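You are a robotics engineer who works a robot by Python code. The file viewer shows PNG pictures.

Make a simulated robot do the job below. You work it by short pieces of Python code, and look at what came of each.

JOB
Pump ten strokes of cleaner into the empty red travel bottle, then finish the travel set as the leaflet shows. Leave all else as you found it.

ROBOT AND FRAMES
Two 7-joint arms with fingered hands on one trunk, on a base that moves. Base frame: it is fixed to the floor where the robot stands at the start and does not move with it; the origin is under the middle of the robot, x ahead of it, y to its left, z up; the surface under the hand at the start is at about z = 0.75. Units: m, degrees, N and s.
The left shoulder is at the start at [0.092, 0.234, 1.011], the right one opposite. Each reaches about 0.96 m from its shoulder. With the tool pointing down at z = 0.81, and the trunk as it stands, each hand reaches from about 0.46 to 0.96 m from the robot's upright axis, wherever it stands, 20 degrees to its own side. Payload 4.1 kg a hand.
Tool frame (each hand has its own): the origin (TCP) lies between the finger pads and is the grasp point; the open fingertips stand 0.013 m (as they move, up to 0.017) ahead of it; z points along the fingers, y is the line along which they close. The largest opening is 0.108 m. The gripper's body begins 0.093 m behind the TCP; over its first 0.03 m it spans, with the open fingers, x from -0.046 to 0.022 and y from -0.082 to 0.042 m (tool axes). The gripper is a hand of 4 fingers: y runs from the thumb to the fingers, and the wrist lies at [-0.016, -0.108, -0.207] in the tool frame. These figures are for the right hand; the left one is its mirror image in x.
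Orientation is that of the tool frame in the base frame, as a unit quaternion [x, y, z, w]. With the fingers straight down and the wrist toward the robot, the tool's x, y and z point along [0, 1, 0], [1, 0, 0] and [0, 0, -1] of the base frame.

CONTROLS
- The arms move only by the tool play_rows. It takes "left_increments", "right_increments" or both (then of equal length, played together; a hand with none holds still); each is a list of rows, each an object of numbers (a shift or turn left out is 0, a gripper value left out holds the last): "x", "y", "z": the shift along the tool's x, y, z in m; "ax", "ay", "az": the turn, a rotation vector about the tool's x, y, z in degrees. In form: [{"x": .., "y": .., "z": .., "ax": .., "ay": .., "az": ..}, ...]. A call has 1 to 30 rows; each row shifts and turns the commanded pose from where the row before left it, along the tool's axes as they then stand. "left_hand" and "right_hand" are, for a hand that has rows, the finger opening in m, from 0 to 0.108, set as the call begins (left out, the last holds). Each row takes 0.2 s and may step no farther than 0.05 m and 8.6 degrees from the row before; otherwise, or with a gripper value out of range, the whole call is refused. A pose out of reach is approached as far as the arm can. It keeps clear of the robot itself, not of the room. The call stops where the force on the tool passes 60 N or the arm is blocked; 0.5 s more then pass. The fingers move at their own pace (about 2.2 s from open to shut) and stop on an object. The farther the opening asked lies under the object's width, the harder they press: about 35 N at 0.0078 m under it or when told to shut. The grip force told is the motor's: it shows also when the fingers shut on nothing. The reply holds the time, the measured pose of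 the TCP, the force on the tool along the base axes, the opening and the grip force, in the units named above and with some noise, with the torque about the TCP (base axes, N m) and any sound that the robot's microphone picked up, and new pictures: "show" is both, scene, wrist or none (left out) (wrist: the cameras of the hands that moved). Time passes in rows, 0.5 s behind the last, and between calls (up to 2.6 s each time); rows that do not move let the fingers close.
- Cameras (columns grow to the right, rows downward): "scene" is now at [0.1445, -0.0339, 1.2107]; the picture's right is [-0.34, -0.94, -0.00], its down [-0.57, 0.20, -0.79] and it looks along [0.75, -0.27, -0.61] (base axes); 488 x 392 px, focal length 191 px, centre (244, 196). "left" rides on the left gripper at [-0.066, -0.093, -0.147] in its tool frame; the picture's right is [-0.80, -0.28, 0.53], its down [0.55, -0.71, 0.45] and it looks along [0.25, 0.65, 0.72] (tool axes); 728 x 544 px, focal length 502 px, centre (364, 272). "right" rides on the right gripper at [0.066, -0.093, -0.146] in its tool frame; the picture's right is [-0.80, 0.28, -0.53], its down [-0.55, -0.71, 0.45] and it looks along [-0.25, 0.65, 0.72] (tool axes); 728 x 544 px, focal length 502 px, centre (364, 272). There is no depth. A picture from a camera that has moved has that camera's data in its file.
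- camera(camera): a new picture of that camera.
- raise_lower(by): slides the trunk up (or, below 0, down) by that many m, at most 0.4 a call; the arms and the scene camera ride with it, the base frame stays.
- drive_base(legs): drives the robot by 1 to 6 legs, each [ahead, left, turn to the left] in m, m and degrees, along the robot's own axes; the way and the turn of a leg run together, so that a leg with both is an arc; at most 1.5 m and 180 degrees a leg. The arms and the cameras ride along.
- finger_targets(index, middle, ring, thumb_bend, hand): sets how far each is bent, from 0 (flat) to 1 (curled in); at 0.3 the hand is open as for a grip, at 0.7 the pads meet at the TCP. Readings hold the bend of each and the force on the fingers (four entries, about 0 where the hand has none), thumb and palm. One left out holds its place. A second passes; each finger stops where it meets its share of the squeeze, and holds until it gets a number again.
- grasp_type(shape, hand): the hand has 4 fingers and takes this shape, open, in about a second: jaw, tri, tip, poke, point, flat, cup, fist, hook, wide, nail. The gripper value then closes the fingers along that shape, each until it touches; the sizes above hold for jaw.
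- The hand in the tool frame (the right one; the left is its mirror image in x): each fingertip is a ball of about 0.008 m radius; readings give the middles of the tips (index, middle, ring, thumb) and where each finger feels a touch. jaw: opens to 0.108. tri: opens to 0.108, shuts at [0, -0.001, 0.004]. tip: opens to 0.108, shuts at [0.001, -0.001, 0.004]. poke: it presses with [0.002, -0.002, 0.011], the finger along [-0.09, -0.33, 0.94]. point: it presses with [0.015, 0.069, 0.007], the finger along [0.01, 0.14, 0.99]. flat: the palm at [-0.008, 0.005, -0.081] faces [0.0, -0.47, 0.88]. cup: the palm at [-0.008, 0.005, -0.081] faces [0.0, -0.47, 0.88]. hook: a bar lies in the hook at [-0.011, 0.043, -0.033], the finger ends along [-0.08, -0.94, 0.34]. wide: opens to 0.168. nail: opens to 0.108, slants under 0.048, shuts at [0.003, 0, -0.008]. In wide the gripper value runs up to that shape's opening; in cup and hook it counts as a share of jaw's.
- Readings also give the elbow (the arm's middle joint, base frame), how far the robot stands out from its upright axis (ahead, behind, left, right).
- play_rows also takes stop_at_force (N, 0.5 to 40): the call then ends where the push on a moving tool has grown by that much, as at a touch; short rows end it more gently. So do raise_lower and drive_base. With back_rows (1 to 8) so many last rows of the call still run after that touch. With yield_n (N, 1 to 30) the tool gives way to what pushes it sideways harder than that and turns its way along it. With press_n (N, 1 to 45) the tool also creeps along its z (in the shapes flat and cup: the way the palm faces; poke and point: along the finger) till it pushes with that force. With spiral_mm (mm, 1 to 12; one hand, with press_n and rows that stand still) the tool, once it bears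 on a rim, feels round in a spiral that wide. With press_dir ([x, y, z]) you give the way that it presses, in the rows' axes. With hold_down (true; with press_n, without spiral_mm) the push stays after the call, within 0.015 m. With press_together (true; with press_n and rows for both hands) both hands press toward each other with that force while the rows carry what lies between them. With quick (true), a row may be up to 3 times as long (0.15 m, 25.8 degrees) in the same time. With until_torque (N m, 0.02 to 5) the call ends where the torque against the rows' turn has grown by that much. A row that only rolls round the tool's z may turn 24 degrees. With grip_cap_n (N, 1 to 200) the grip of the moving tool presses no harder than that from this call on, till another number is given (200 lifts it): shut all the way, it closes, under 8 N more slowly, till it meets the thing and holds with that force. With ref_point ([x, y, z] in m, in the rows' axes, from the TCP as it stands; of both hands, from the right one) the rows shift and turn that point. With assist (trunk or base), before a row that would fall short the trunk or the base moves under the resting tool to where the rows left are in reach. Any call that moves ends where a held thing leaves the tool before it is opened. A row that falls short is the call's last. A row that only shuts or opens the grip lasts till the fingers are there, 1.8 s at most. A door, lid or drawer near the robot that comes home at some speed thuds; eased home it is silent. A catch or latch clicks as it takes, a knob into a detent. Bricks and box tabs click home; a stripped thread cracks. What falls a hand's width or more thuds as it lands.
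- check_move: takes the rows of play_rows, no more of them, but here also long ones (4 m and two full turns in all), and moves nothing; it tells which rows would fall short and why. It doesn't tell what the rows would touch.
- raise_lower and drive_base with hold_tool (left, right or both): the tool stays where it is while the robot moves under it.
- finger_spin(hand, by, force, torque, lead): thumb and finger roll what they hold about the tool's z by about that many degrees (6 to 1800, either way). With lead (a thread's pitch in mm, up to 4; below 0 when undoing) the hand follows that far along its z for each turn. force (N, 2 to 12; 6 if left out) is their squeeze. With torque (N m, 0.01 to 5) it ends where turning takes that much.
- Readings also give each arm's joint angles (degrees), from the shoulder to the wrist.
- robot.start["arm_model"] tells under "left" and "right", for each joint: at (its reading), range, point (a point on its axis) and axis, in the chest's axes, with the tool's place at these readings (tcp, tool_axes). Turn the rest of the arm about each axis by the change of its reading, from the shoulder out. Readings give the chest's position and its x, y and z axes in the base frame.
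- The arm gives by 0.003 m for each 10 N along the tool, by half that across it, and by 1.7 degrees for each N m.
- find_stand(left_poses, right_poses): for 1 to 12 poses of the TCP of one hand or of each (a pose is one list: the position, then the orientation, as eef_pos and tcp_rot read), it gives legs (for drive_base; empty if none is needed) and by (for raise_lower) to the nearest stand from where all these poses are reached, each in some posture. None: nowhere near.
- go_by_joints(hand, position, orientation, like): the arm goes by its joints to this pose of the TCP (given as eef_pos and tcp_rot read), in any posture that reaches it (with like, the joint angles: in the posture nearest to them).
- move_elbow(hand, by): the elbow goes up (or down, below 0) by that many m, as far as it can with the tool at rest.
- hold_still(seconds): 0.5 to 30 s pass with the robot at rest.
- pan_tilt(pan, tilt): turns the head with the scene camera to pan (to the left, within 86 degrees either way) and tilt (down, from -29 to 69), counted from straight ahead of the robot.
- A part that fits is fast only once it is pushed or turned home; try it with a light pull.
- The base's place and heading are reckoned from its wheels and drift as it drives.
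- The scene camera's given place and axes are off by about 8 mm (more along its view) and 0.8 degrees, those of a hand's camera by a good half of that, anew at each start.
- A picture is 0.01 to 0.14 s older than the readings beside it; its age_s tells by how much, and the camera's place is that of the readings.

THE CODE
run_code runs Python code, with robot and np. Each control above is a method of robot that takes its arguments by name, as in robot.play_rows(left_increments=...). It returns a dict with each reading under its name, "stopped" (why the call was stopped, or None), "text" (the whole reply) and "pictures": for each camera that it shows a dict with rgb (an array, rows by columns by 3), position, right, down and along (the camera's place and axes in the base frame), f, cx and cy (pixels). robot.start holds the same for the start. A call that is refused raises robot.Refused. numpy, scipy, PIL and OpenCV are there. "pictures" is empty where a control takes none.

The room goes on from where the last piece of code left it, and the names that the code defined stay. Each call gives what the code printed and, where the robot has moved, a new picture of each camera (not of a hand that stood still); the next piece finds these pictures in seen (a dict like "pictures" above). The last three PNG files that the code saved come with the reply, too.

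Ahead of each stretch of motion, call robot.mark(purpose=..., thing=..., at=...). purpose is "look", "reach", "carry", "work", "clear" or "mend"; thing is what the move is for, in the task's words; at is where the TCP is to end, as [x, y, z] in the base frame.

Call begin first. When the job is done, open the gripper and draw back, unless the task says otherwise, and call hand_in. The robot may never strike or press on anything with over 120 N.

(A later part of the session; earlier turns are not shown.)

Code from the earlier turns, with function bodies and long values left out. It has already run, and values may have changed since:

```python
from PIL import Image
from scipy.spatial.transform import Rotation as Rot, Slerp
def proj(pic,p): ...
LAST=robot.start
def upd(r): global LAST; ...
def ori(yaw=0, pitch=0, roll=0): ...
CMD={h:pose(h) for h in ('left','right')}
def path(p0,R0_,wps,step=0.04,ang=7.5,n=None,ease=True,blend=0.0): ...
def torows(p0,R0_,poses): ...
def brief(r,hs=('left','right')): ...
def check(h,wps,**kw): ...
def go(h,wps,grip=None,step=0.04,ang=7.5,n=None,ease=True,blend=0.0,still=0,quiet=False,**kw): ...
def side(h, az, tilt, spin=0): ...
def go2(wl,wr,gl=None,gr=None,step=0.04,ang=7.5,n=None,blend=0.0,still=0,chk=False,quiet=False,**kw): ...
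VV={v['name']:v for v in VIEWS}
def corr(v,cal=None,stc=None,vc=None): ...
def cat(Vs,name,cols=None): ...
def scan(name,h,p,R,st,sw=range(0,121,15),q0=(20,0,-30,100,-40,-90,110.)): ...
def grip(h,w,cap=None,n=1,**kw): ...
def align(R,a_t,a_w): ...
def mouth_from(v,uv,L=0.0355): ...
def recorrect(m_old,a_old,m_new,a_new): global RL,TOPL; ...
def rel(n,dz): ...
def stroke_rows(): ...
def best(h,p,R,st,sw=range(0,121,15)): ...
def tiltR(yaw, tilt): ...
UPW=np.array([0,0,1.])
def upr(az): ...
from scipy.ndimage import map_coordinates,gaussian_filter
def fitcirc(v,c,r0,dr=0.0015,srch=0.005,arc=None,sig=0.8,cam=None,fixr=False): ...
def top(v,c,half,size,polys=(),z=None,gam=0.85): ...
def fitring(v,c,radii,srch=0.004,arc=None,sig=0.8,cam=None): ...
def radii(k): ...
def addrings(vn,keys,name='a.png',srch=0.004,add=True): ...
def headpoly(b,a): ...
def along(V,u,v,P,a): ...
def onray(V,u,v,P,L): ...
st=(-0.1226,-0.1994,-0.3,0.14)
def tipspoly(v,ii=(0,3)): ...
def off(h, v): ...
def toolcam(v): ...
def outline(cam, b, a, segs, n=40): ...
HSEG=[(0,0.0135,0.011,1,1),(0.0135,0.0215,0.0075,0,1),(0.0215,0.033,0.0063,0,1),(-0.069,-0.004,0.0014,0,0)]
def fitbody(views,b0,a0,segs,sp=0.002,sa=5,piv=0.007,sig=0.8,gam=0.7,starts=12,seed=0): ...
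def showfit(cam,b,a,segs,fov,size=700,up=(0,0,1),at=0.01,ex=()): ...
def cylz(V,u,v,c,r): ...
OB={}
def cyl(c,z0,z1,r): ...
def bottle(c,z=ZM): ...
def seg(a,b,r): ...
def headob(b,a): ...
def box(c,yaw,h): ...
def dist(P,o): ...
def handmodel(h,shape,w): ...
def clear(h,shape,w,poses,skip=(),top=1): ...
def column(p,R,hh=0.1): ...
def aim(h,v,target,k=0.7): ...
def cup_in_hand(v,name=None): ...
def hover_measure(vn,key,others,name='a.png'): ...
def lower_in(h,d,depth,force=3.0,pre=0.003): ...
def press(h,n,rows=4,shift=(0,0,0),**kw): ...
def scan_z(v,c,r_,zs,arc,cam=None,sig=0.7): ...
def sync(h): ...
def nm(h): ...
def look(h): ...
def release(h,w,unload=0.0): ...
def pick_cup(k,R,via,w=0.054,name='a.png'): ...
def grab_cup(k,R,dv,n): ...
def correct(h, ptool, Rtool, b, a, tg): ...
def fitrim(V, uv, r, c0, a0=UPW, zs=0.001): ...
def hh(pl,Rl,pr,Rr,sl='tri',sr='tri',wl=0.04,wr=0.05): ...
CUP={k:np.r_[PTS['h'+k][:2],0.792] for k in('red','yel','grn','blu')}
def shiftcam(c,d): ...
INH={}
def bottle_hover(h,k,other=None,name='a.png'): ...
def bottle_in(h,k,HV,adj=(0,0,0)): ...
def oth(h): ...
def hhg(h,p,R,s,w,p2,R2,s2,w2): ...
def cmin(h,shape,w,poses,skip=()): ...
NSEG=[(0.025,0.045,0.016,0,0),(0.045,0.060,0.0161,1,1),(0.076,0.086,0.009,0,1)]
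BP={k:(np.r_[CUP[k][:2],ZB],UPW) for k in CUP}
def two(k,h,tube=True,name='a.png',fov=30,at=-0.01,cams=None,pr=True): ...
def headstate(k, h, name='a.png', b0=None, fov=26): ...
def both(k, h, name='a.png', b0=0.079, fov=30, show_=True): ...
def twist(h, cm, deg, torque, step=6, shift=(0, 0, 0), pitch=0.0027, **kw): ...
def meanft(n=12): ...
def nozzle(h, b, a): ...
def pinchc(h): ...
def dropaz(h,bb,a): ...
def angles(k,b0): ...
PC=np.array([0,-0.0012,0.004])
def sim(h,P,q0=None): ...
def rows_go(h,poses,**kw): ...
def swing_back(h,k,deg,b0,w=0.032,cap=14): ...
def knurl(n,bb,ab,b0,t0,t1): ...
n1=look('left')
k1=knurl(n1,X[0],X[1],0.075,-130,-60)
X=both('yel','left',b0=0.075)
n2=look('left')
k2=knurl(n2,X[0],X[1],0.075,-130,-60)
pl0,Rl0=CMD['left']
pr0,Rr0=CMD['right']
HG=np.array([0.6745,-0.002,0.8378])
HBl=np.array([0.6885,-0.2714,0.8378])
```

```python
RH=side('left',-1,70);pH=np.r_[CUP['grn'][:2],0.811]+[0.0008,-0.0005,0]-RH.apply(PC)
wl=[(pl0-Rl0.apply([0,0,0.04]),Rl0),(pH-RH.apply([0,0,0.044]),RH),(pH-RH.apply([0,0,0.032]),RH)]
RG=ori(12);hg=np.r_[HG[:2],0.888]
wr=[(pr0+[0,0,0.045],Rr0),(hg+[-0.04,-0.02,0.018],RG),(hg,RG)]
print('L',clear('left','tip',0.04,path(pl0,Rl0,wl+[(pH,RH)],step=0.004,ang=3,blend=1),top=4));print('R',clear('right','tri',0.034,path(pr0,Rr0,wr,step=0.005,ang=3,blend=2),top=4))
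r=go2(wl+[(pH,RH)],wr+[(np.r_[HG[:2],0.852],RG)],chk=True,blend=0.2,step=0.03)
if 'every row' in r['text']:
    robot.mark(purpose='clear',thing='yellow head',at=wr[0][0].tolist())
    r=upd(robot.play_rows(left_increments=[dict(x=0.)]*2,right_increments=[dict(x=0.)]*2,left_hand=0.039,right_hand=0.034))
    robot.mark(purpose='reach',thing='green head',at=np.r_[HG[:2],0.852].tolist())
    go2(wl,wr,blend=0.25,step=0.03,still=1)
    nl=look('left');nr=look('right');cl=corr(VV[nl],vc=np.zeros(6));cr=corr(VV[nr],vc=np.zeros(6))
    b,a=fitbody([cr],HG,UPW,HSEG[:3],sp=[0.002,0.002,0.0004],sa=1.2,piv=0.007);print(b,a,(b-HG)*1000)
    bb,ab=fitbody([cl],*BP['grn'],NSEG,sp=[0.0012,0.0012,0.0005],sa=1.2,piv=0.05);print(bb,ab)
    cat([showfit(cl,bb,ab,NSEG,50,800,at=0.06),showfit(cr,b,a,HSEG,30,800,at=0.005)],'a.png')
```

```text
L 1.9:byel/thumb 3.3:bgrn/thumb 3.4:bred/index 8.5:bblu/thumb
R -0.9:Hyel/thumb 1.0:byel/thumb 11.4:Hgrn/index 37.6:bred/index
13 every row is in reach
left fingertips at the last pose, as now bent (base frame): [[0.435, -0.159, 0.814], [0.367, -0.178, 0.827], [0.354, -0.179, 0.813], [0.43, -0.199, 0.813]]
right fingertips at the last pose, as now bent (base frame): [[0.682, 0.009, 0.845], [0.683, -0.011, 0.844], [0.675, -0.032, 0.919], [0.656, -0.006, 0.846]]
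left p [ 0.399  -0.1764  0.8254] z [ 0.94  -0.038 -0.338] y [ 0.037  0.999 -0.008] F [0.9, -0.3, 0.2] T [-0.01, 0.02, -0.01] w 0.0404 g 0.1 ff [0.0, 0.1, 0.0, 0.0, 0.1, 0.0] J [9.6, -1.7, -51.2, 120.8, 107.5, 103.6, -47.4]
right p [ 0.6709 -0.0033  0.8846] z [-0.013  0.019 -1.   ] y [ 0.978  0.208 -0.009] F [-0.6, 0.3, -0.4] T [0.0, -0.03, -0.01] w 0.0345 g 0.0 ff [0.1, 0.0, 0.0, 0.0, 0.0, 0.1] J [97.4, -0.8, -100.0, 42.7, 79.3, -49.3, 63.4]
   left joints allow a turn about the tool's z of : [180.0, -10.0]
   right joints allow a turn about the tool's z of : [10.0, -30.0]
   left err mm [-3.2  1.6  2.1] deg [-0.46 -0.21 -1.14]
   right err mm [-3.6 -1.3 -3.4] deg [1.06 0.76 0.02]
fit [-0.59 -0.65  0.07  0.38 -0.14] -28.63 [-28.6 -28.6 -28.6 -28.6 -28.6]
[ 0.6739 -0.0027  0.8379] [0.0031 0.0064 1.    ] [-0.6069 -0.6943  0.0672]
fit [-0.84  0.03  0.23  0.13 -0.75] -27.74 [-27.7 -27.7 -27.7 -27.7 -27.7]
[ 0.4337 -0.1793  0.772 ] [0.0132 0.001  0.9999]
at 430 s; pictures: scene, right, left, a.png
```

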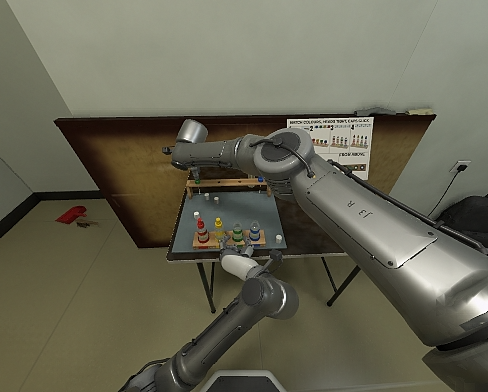

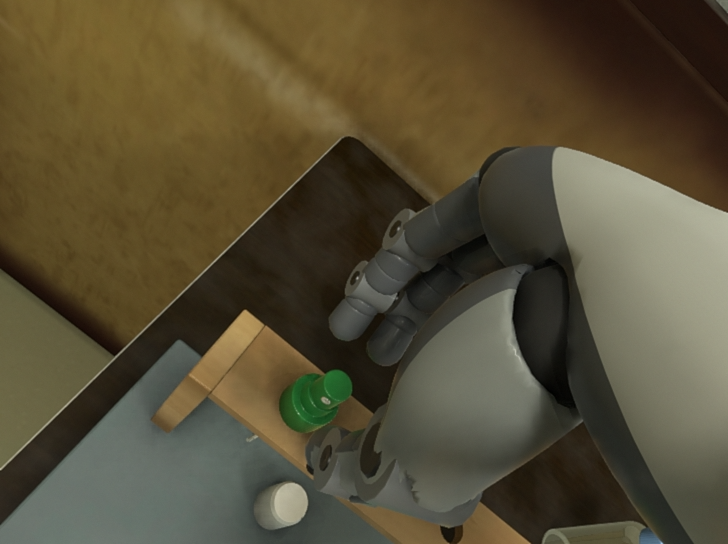

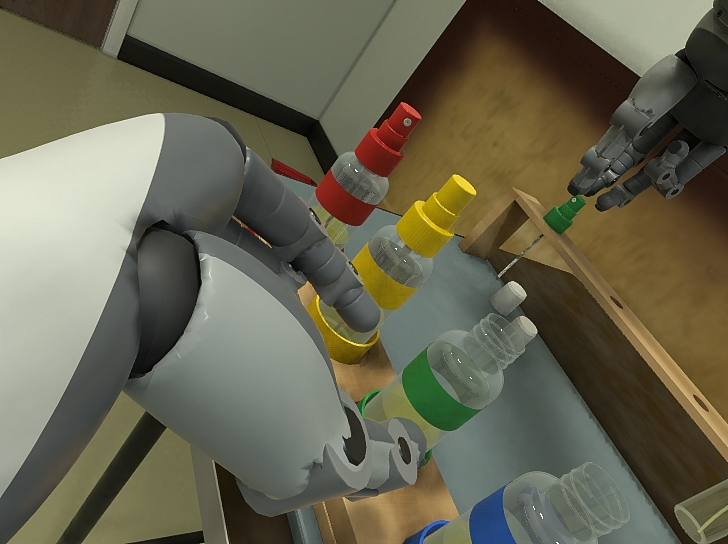

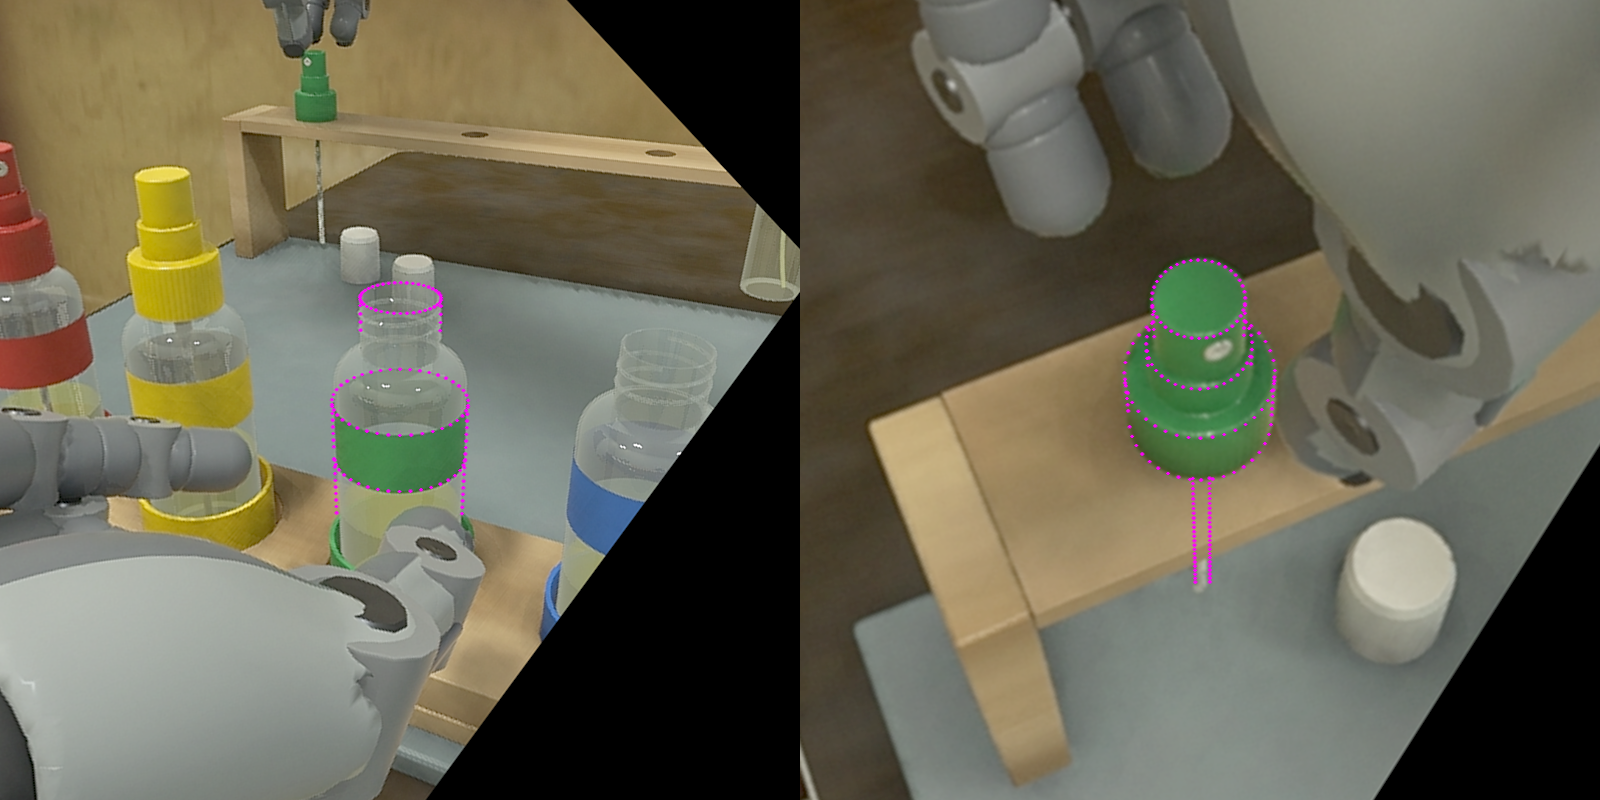

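```python
def resync(h,n=None):
    n=n or look(h);CMD[h]=(VV[n]['tool'][0].copy(),VV[n]['tool'][1])
resync('left',nl);resync('right',nr)
BP['grn']=(bb,ab);tH=np.r_[(bb+0.04*ab)[:2],0.811]+[0.0005,0.0003,0]-RH.apply(PC)
tg_=np.r_[b[:2],0.8522]-RG.apply([0.0003,-0.0003,0]);HGf=b.copy()
wl=[(tH,RH)];wr=[(tg_+[0,0,0.018],RG),(tg_,RG)]
r=go2(wl,wr,chk=True,step=0.012)
if 'every row' in r['text']:
    go2(wl,wr,gr=0.031,step=0.011)
    nl=look('left');nr=look('right');cl=corr(VV[nl],vc=np.zeros(6));cr=corr(VV[nr],vc=np.zeros(6))
    b,a=fitbody([cr],HGf,UPW,HSEG[:3],sp=[0.001,0.001,0.0005],sa=1.,piv=0.007);p,R=VV[nr]['tool'];print('base in tool',(R.inv().apply(b-p)*1000).round(1))
    bb,ab=fitbody([cl],*BP['grn'],NSEG,sp=[0.0012,0.0012,0.0005],sa=1.2,piv=0.05);pl,Rl=VV[nl]['tool'];print(bb,ab,'bottle in tool',(Rl.inv().apply(bb+0.04*ab-pl)*1000).round(1))
    cat([showfit(cl,bb,ab,NSEG,50,800,at=0.06),showfit(cr,b,a,HSEG,30,800,at=0.005)],'a.png')
```

```text
4 every row is in reach
left fingertips at the last pose, as now bent (base frame): [[0.437, -0.151, 0.813], [0.381, -0.182, 0.821], [0.366, -0.183, 0.808], [0.434, -0.205, 0.81]]
right fingertips at the last pose, as now bent (base frame): [[0.699, 0.012, 0.849], [0.702, -0.007, 0.849], [0.675, -0.031, 0.913], [0.652, -0.01, 0.849]]
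left p [ 0.4318 -0.1772  0.8134] z [ 0.94  -0.02  -0.341] y [0.022 1.    0.001] F [-0.1, -1.2, 0.0] T [0.01, 0.0, 0.0] w 0.0404 g 0.0 ff [0.0, 0.1, 0.0, 0.1, 0.0, 0.1] J [15.0, -0.9, -49.2, 114.5, 111.9, 104.9, -43.6]
right p [ 0.6771 -0.0038  0.8511] z [ 0.003 -0.003 -1.   ] y [0.978 0.208 0.003] F [0.5, 0.0, 0.2] T [0.0, 0.02, 0.02] w 0.0315 g 0.1 ff [0.1, 0.0, 0.0, 0.1, 0.1, 0.0] J [94.1, -5.1, -101.1, 35.3, 78.6, -47.7, 60.4]
   left joints allow a turn about the tool's z of : [180.0, -20.0]
   right joints allow a turn about the tool's z of : [10.0, -20.0]
   left err mm [0.8 0.5 1. ] deg [ 0.03 -0.05 -0.24]
   right err mm [ 2.9 -0.9 -1.1] deg [-0.14 -0.18  0.02]
fit [-0.14  0.56  0.05  0.42 -0.13] -25.98 [-26. -26. -26. -26. -26.]
base in tool [ 1.9 -2.5 14.1]
fit [ 1.31  0.34  0.34 -0.14 -0.64] -27.53 [-27.5 -27.5 -27.5 -27.5 -27.5]
[ 0.4345 -0.1788  0.7724] [ 0.0242 -0.0025  0.9997] bottle in tool [-0.5 -0.7  2.5]
at 432 s; pictures: scene, right, left, a.png
```

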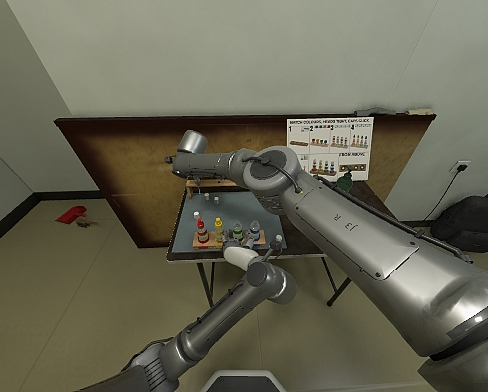

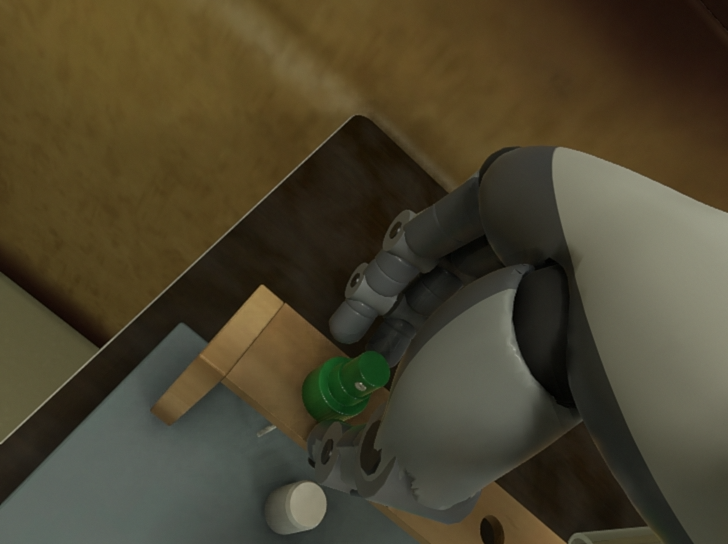

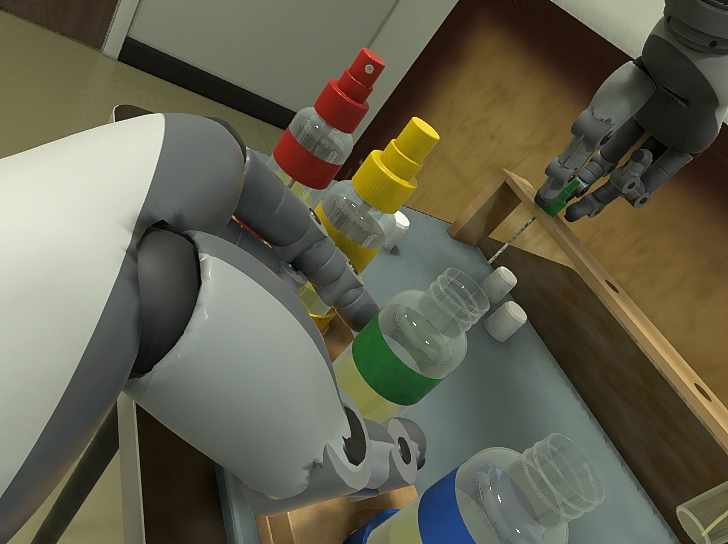

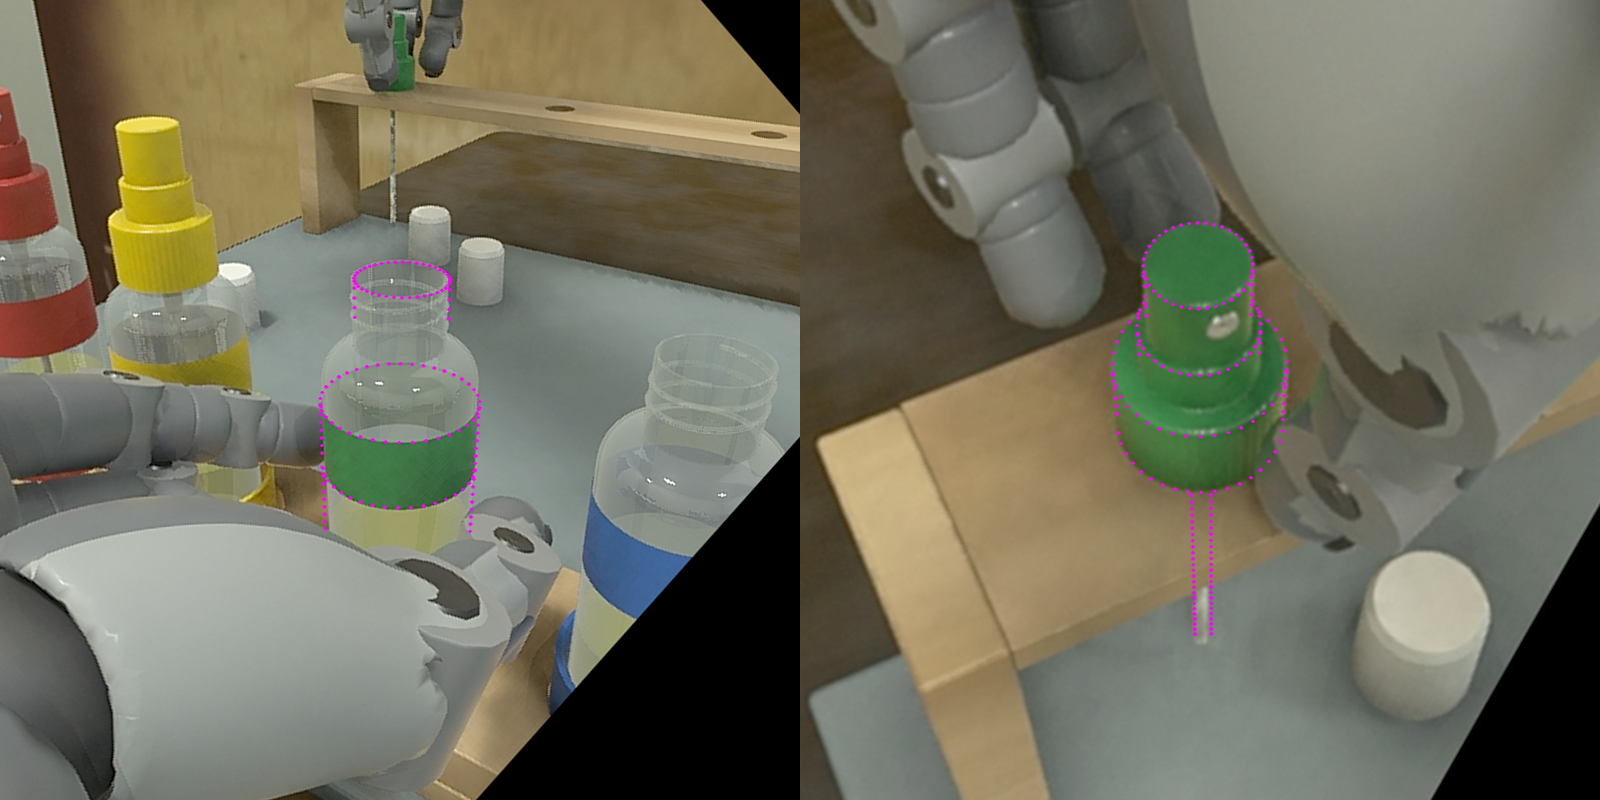

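```python
go2([(CMD['left'][0]+RH.apply([0,0.0002,-0.0012]),RH)],[(CMD['right'][0]+RG.apply([0.0015,-0.002,0.0005]),RG)],n=1,quiet=True)
r=upd(robot.play_rows(left_increments=[dict(x=0.)],right_increments=[dict(x=0.)],left_hand=0.0,right_hand=0.0,grip_cap_n=12));brief(r)
nl=look('left');nr=look('right');cl=corr(VV[nl],vc=np.zeros(6));cr=corr(VV[nr],vc=np.zeros(6));p,R=VV[nr]['tool']
b,a=fitbody([cr],HGf,UPW,HSEG[:3],sp=[0.001,0.001,0.0005],sa=2,piv=0.007);INH['right']=(R.inv().apply(b-p),R.inv().apply(a));print(INH['right'])
bb,ab=fitbody([cl],bb,ab,NSEG,sp=[0.0012,0.0012,0.0005],sa=2,piv=0.05);BP['grn']=(bb,ab);print(bb,ab,bb+0.086*ab)
cat([showfit(cl,bb,ab,NSEG,45,800,at=0.05),showfit(cr,b,a,HSEG,30,800,at=0.005)],'a.png')
```

```text
left p [ 0.4312 -0.1762  0.8139] z [ 0.939 -0.02  -0.344] y [0.022 1.    0.   ] F [0.3, 0.3, -0.2] T [0.01, 0.04, 0.0] w 0.0274 g 12.6 ff [10.1, 0.0, 0.0, 0.0, 10.5, 0.1] J [14.9, -0.9, -49.2, 114.9, 111.8, 105.0, -43.9]
right p [ 0.6742 -0.001   0.8508] z [ 0.003 -0.003 -1.   ] y [0.978 0.208 0.003] F [0.5, 0.4, -0.4] T [0.01, -0.01, 0.0] w 0.0133 g 12.2 ff [6.0, 6.5, 0.0, 0.0, 11.8, 0.0] J [94.3, -4.7, -101.3, 36.6, 77.9, -47.8, 61.7]
   left_mean force : [0.1, -0.09, -0.03]
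   left_touch : [[-0.0011, 0.0153, 0.0041], None, None, [0.0006, -0.0149, 0.0031]]
   right_mean force : [-0.04, 0.02, -0.06]
   right_touch : [[0.008, 0.0101, 0.0041], [-0.0065, 0.0097, 0.0038], None, [0.0002, -0.0094, 0.0032]]
   left joints allow a turn about the tool's z of : [180.0, -20.0]
   right joints allow a turn about the tool's z of : [10.0, -30.0]
fit [ 1.15  0.99  0.29  0.72 -2.31] -20.67 [-20.7 -20.7 -20.7 -20.7 -20.7]
(array([-0.0002,  0.0004,  0.0138]), array([-0.0028,  0.0446, -0.999 ]))
fit [-0.73  0.92 -0.47  0.07 -0.28] -26.89 [-26.9 -26.8 -26.8 -26.8 -26.8]
[ 0.4335 -0.1779  0.7719] [ 0.0292 -0.0018  0.9996] [ 0.436  -0.1781  0.8579]
at 434 s; pictures: scene, right, left, a.png
```

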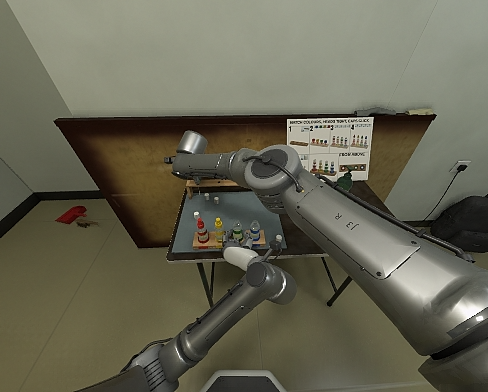

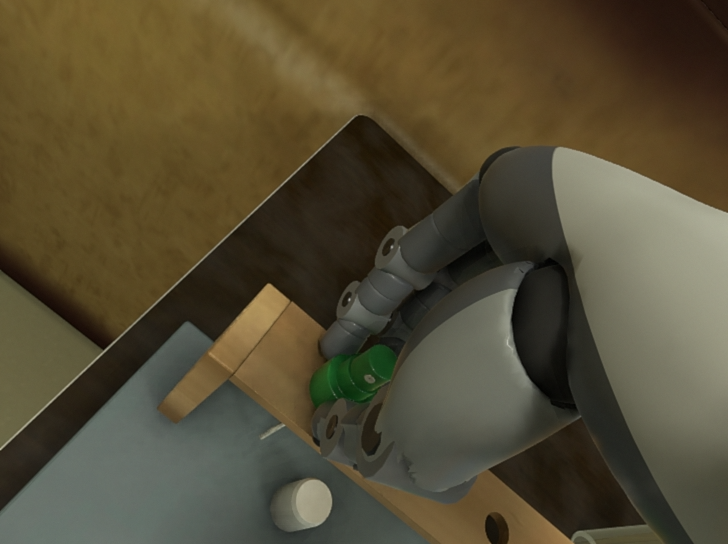

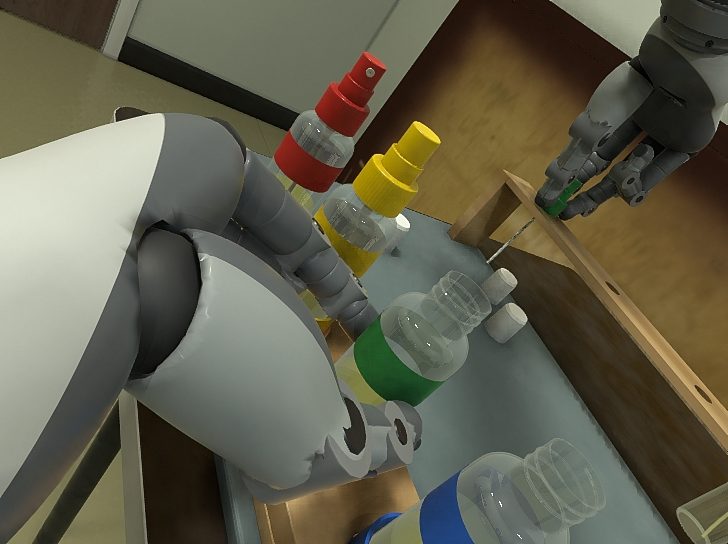

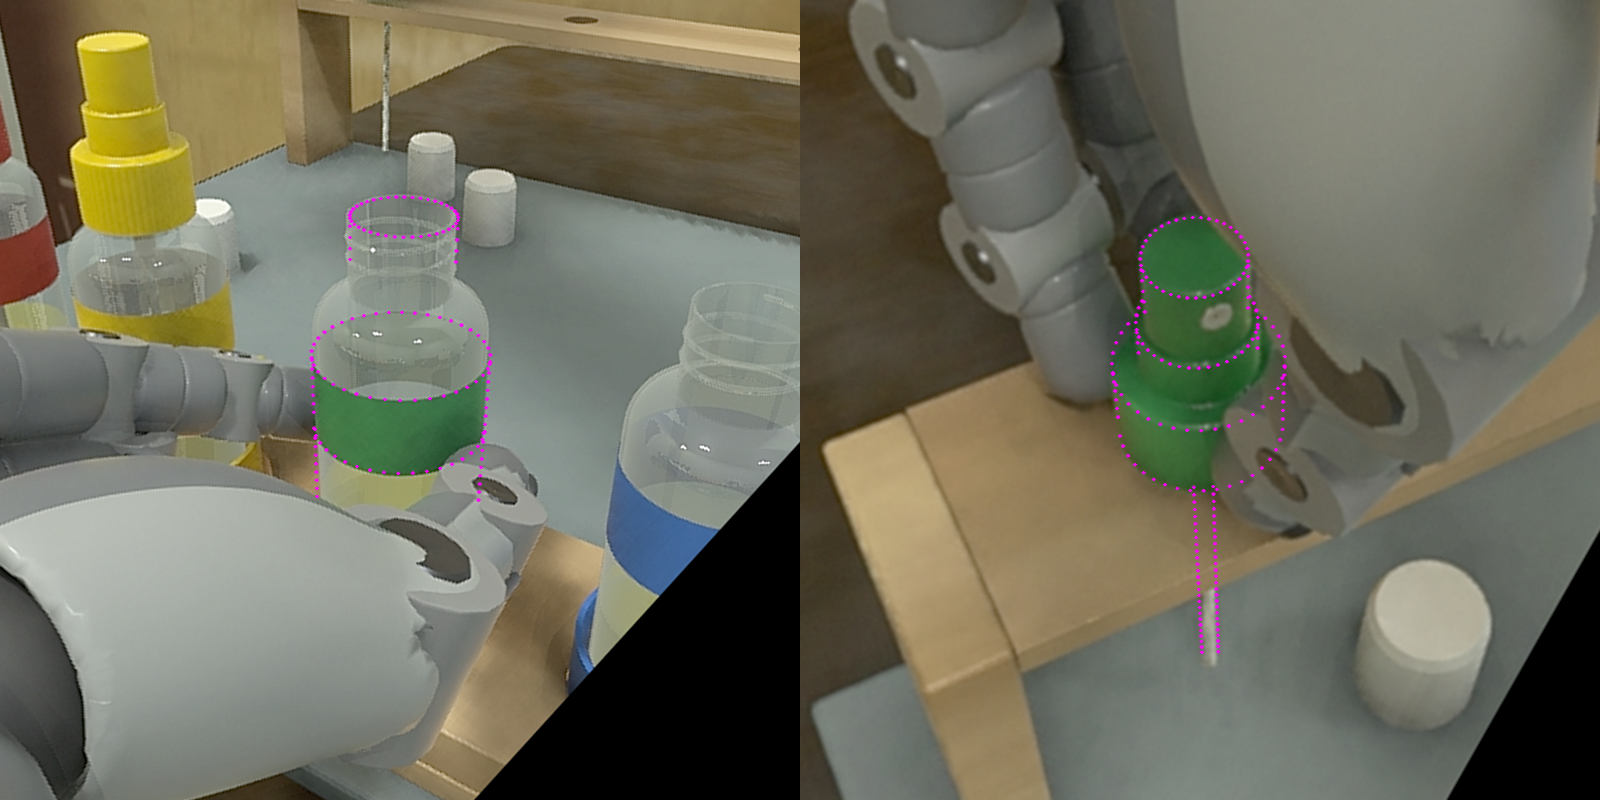

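```python
b_t,a_t=INH['right'];pr0,Rr0=CMD['right'];mo=bb+0.086*ab
RU=align(ori(108),a_t,UPW);hov=mo+[0,0,0.069+0.009]-RU.apply(b_t)
wr=[(pr0+[0.0015,0,0.055],Rr0),(pr0+[0.002,0,0.092],Rr0),(hov+[0.02,0.008,0.008],RU),(hov,RU)]
P=path(pr0,Rr0,wr,step=0.006,ang=3,blend=2)
pts=np.array([p_+R_.apply(b_t+a_t*s) for p_,R_ in P[15:] for s in(-0.069,-0.05)])
print({k:round(1000*min(dist(pts,o).min() for o in OB[k]),1) for k in('byel','Hyel','Hred','bgrn','rack')})
r=check('right',wr+[(hov-[0,0,0.087],RU),(None,ori(35)),(None,ori(-40))],blend=0.3,step=0.04,ang=12)
if 'every row' in r['text']:
    robot.mark(purpose='carry',thing='green head',at=(hov-[0,0,0.085]).tolist())
    go('right',wr,blend=0.3,step=0.028,ang=8,still=1)
    HV=two('grn','right',fov=42,at=-0.045)
```

```text
{'byel': np.float64(48.5), 'Hyel': np.float64(46.0), 'Hred': np.float64(94.3), 'bgrn': np.float64(9.1), 'rack': np.float64(20.2)}
27 every row is in reach
right fingertips at the last pose, as now bent (base frame): [[0.455, -0.18, 0.857], [0.441, -0.195, 0.858], [0.415, -0.195, 0.927], [0.426, -0.168, 0.859]]
right p [ 0.4374 -0.1777  0.9491] z [-0.01   0.041 -0.999] y [-0.306  0.951  0.042] F [-0.1, 0.4, -0.7] T [-0.03, 0.0, 0.02] w 0.0115 g 11.9 ff [7.5, 6.9, 0.1, 0.0, 12.4, 0.1] J [87.7, 45.6, -75.2, 105.0, 119.0, -54.1, -39.6]
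   left_touch : [[0.0005, 0.0156, 0.0042], None, None, [0.0015, -0.0142, 0.0025]]
   right_touch : [[0.007, 0.0102, 0.004], [-0.0065, 0.0083, 0.0039], None, [-0.0002, -0.0096, 0.0031]]
   right joints allow a turn about the tool's z of : [180.0, -150.0]
   err mm [ 1.3  1.4 -0.6] deg [-0.14 -0.03 -0.17]
fit [ 2.88 -0.07 -0.89  0.68  0.07] -48.72 [-48.7 -48.7 -48.7 -48.7 -48.7]
fit [-0.34 -1.02  0.26  0.68 -2.37] -51.2 [-51.2 -51.2 -51.2 -50.9 -50.9]
 mouth [ 0.4389 -0.1779  0.857 ] [0.0291 0.0101 0.9995] 
 head [ 0.4369 -0.1787  0.9358] [0.0411 0.0098 0.9991] mouth-base mm [  2.    0.8 -78.8] mouth-tip [ 4.9  1.5 -9.8]
at 439 s; pictures: scene, right, a.png
```

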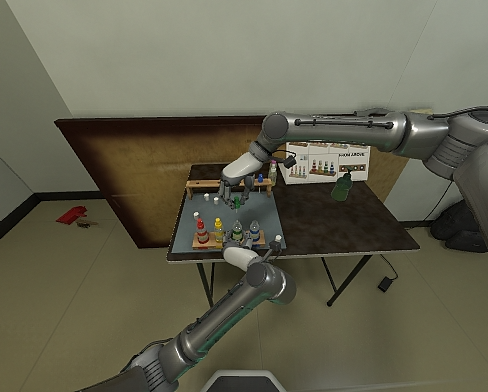

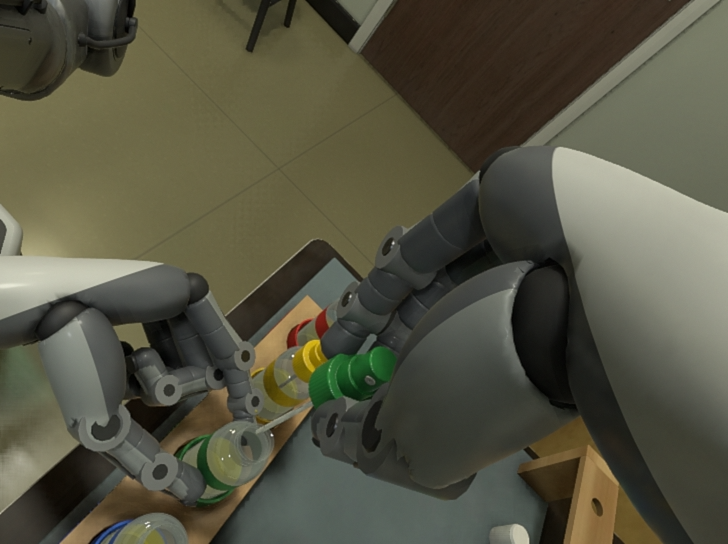

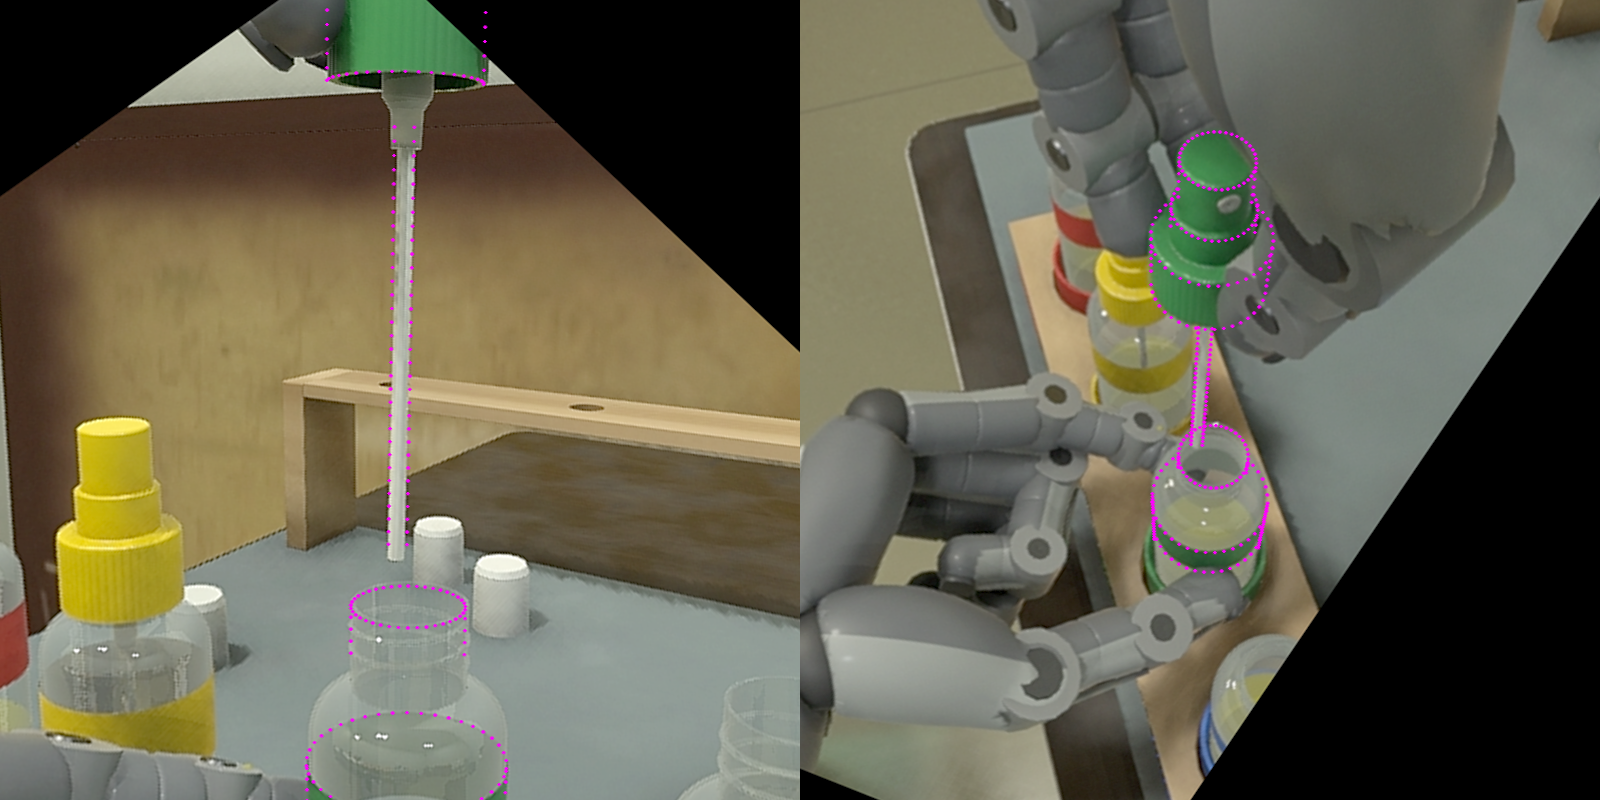

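```python
import inspect
k='grn'
p,R,b,a,m,ab=HV;BP['grn']=(m-0.086*ab,ab)
pn,Rn=correct('right',p,R,b,a,m+[0,0,0.005])
robot.mark(purpose='carry',thing='green head',at=[float(x) for x in pn])
print(pn,CMD['right'][0])
r=go('right',[(pn+[0,0,0.071],Rn),(pn,Rn)],step=0.013,ang=1.5,still=1)
HV=two(k,'right',tube=False,fov=22,at=-0.004)
```

```text
[ 0.4376 -0.1784  0.876 ] [ 0.4361 -0.1791  0.9497]
right p [ 0.4383 -0.178   0.876 ] z [ 0.036  0.056 -0.998] y [-0.309  0.95   0.043] F [-0.6, 0.0, 0.0] T [-0.02, 0.04, 0.04] w 0.0115 g 11.6 ff [7.5, 6.8, 0.0, 0.1, 12.2, 0.1] J [82.7, 44.0, -79.8, 106.2, 111.1, -47.3, -40.8]
   left_touch : [[-0.0001, 0.0154, 0.0036], None, None, [0.0017, -0.0153, 0.0036]]
   right_touch : [[0.0066, 0.0098, 0.0035], [-0.007, 0.0089, 0.0038], None, [0.0, -0.01, 0.0021]]
   right joints allow a turn about the tool's z of : [20.0, -160.0]
   err mm [0.7 0.4 0. ] deg [ 0.18 -0.32 -0.1 ]
fit [-0.58 -0.15  0.12  0.62 -0.29] -48.4 [-48.4 -48.4 -48.4 -48.4 -48.4]
fit [-0.11 -0.31 -0.74 -1.18  0.86] -51.86 [-51.9 -51.9 -51.9 -51.9 -51.9]
 mouth [ 0.4384 -0.1779  0.8571] [0.0352 0.0204 0.9992] 
 head [ 0.4389 -0.1795  0.8622] [-0.0205 -0.0224  0.9995] mouth-base mm [-0.5  1.6 -5.1] mouth-tip [-1.9  0.1 63.9]
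at 442 s; pictures: scene, right, a.png
```

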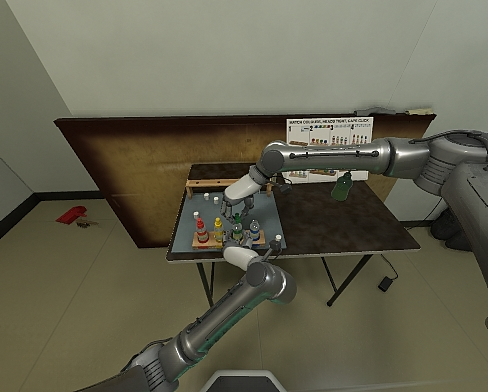

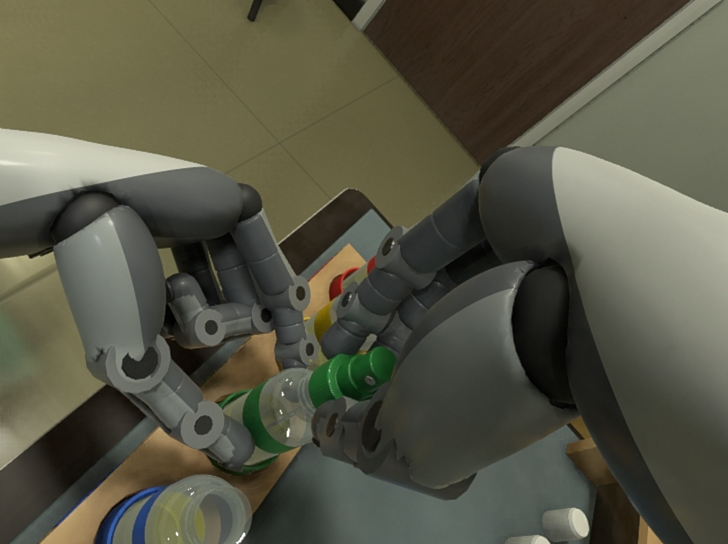

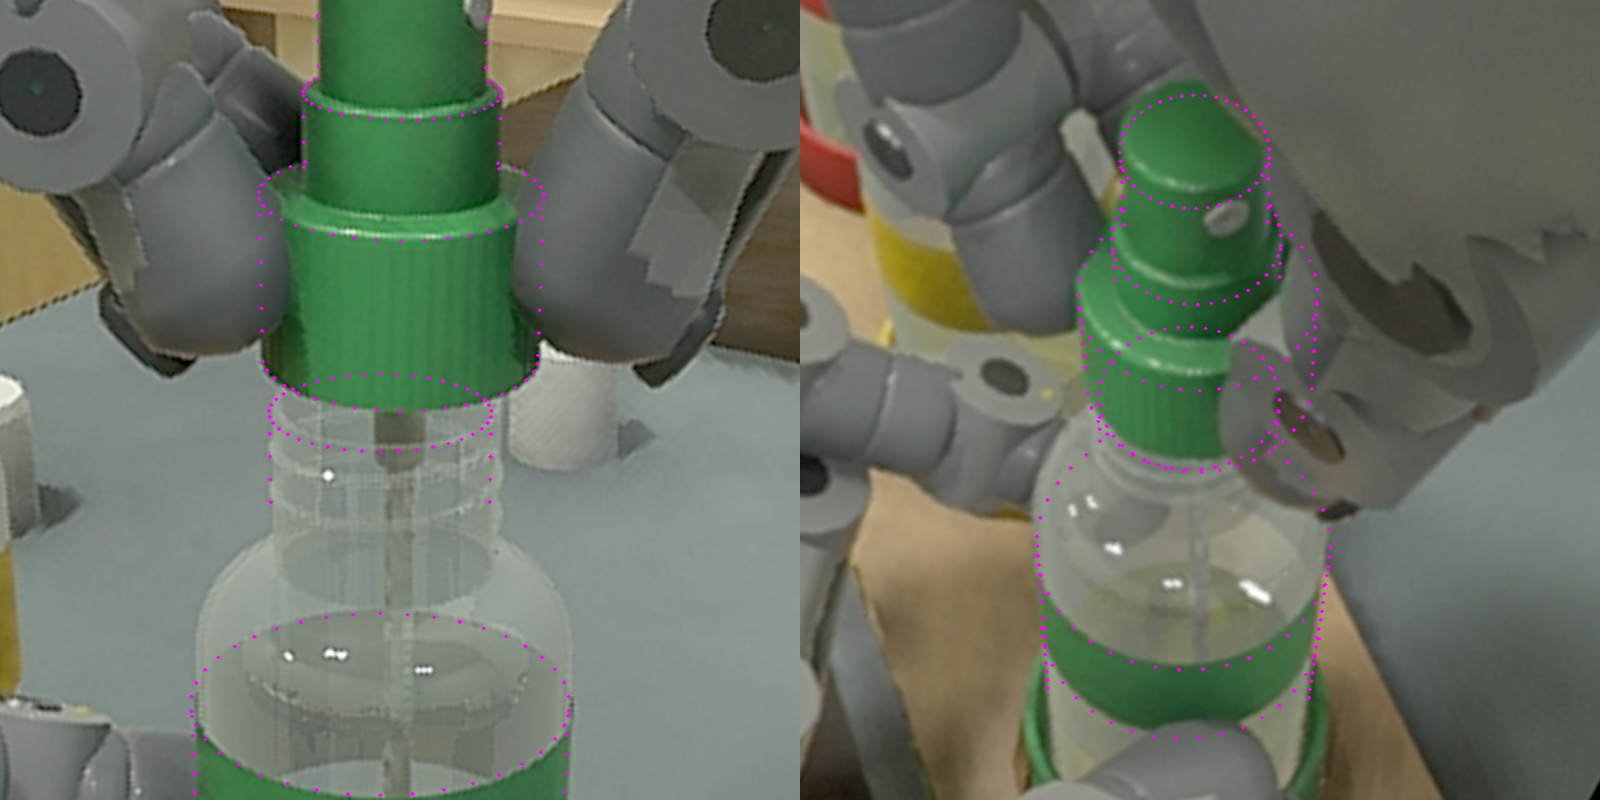

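```python
p,R,b,a,m,ab=HV
at_=np.array([0.015,0.008,1.]);at_/=np.linalg.norm(at_)
v=np.cross(a,at_);s=np.linalg.norm(v);dR=Rot.from_rotvec(v/s*np.arctan2(s,a@at_))
tg=np.array([m[0],m[1]-0.0002,b[2]-0.002])
pn=CMD['right'][0]+(tg+dR.apply(p-b)-p);Rn=dR*CMD['right'][1]
print(pn-CMD['right'][0])
robot.mark(purpose='carry',thing='green head',at=[float(x) for x in pn-[0,0,0.011]])
r=go('right',[(pn,Rn)],n=2,ease=False,still=1)
HV=two(k,'right',tube=False,fov=22,at=-0.004)
```

```text
[-0.      0.0018 -0.002 ]
right p [ 0.4394 -0.1769  0.8733] z [-0.003  0.018 -1.   ] y [-0.31   0.951  0.018] F [-0.4, 0.2, -0.2] T [0.0, 0.0, -0.02] w 0.0115 g 12.8 ff [7.5, 7.0, 0.1, 0.1, 12.3, 0.0] J [83.3, 42.4, -79.9, 103.9, 112.7, -49.9, -40.4]
   left_touch : [[0.0004, 0.0164, 0.0038], None, None, [0.0009, -0.0155, 0.0029]]
   right_touch : [[0.007, 0.0098, 0.0042], [-0.006, 0.0091, 0.0039], None, [-0.0005, -0.0104, 0.0026]]
   right joints allow a turn about the tool's z of : [20.0, -150.0]
   err mm [ 1.9 -0.3 -0.6] deg [-0.28 -0.15  0.02]
fit [-0.9   0.27  0.07  0.44  1.16] -52.54 [-52.5 -52.5 -52.5 -52.5 -52.5]
fit [0.19 0.81 0.73 0.59 0.05] -58.72 [-58.7 -58.7 -58.7 -58.7 -58.7]
 mouth [ 0.4377 -0.1775  0.8571] [0.0096 0.0196 0.9998] 
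 head [ 0.4387 -0.1776  0.8596] [0.0166 0.0247 0.9996] mouth-base mm [-1.   0.1 -2.6] mouth-tip [ 0.1  1.8 66.4]
at 443 s; pictures: scene, a.png
```

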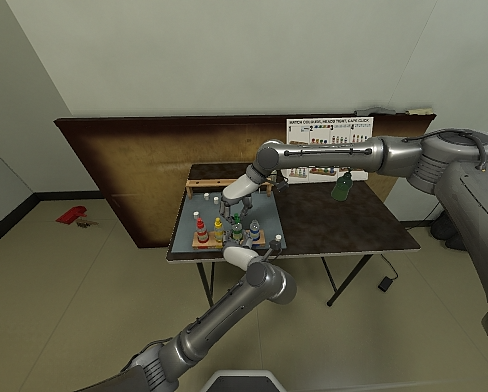

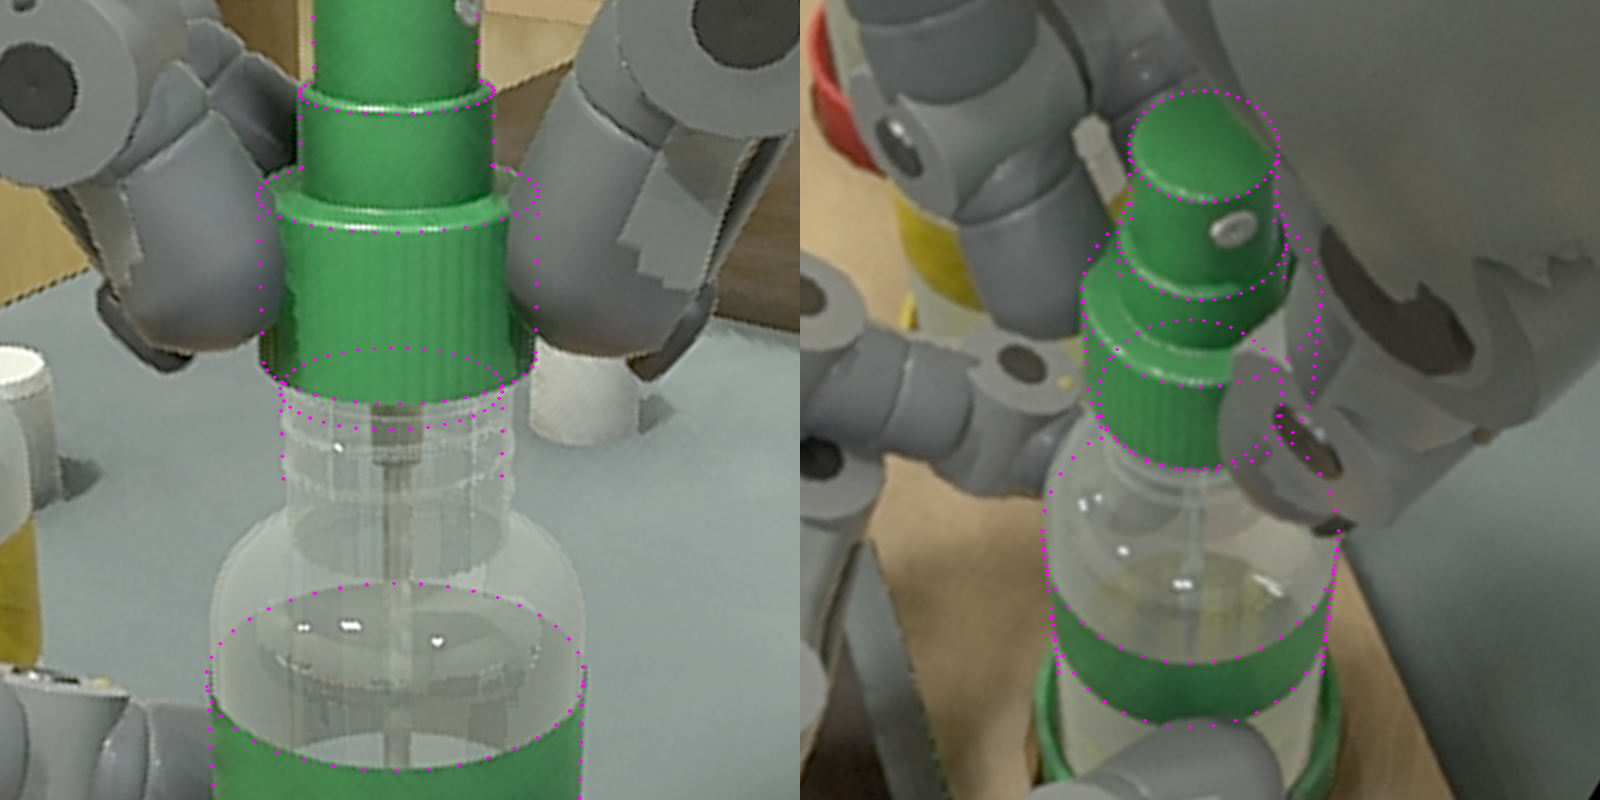

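```python
p0,R0=CMD['right']
r=go('right',[(p0+[-0.0006,-0.0001,-0.002],R0),(p0+[-0.0006,-0.0001,-0.0115],R0)],step=0.0025,ease=False,stop_at_force=2)
print(r['stopped'])
HV=two(k,'right',tube=False,fov=22,at=-0.004)
```

```text
STOPPED: stopped in row 3 (right hand): the force on the tool changed by as much as was asked; the commanded pose now lies on the row's line, as far along as the tool got
right p [ 0.4395 -0.1764  0.871 ] z [-0.003  0.018 -1.   ] y [-0.308  0.951  0.018] F [0.0, 0.2, 0.1] T [-0.02, -0.04, 0.0] w 0.0114 g 11.7 ff [6.7, 6.4, 0.0, 0.0, 12.1, 0.0] J [83.1, 42.2, -79.9, 103.8, 112.4, -49.9, -40.4]
   left_touch : [[-0.0012, 0.0154, 0.0035], None, None, [0.0008, -0.0151, 0.0028]]
   right_touch : [[0.0064, 0.0093, 0.0036], [-0.006, 0.009, 0.0038], None, [-0.0006, -0.0094, 0.0031]]
   right joints allow a turn about the tool's z of : [180.0, -150.0]
   stopped in row 3 (right hand) : the force on the tool changed by as much as was asked; the commanded pose now lies on the row's line, as far along as the tool got
   err mm [2.6 0.3 8.6] deg [-0.28 -0.15 -0.09]
stopped in row 3 (right hand): the force on the tool changed by as much as was asked; the commanded pose now lies on the row's line, as far along as the tool got
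fit [-0.59 -0.36  0.18 -0.27  0.02] -51.05 [-51. -51. -51. -51. -51.]
fit [ 0.01 -0.7   0.13 -0.51  0.1 ] -53.88 [-53.9 -53.9 -53.9 -53.9 -53.9]
 mouth [ 0.4383 -0.1784  0.8572] [0.0282 0.0054 0.9996] 
 head [ 0.439  -0.1769  0.858 ] [0.0133 0.0153 0.9998] mouth-base mm [-0.7 -1.5 -0.8] mouth-tip [ 0.2 -0.5 68.2]
at 444 s; pictures: scene, a.png
```

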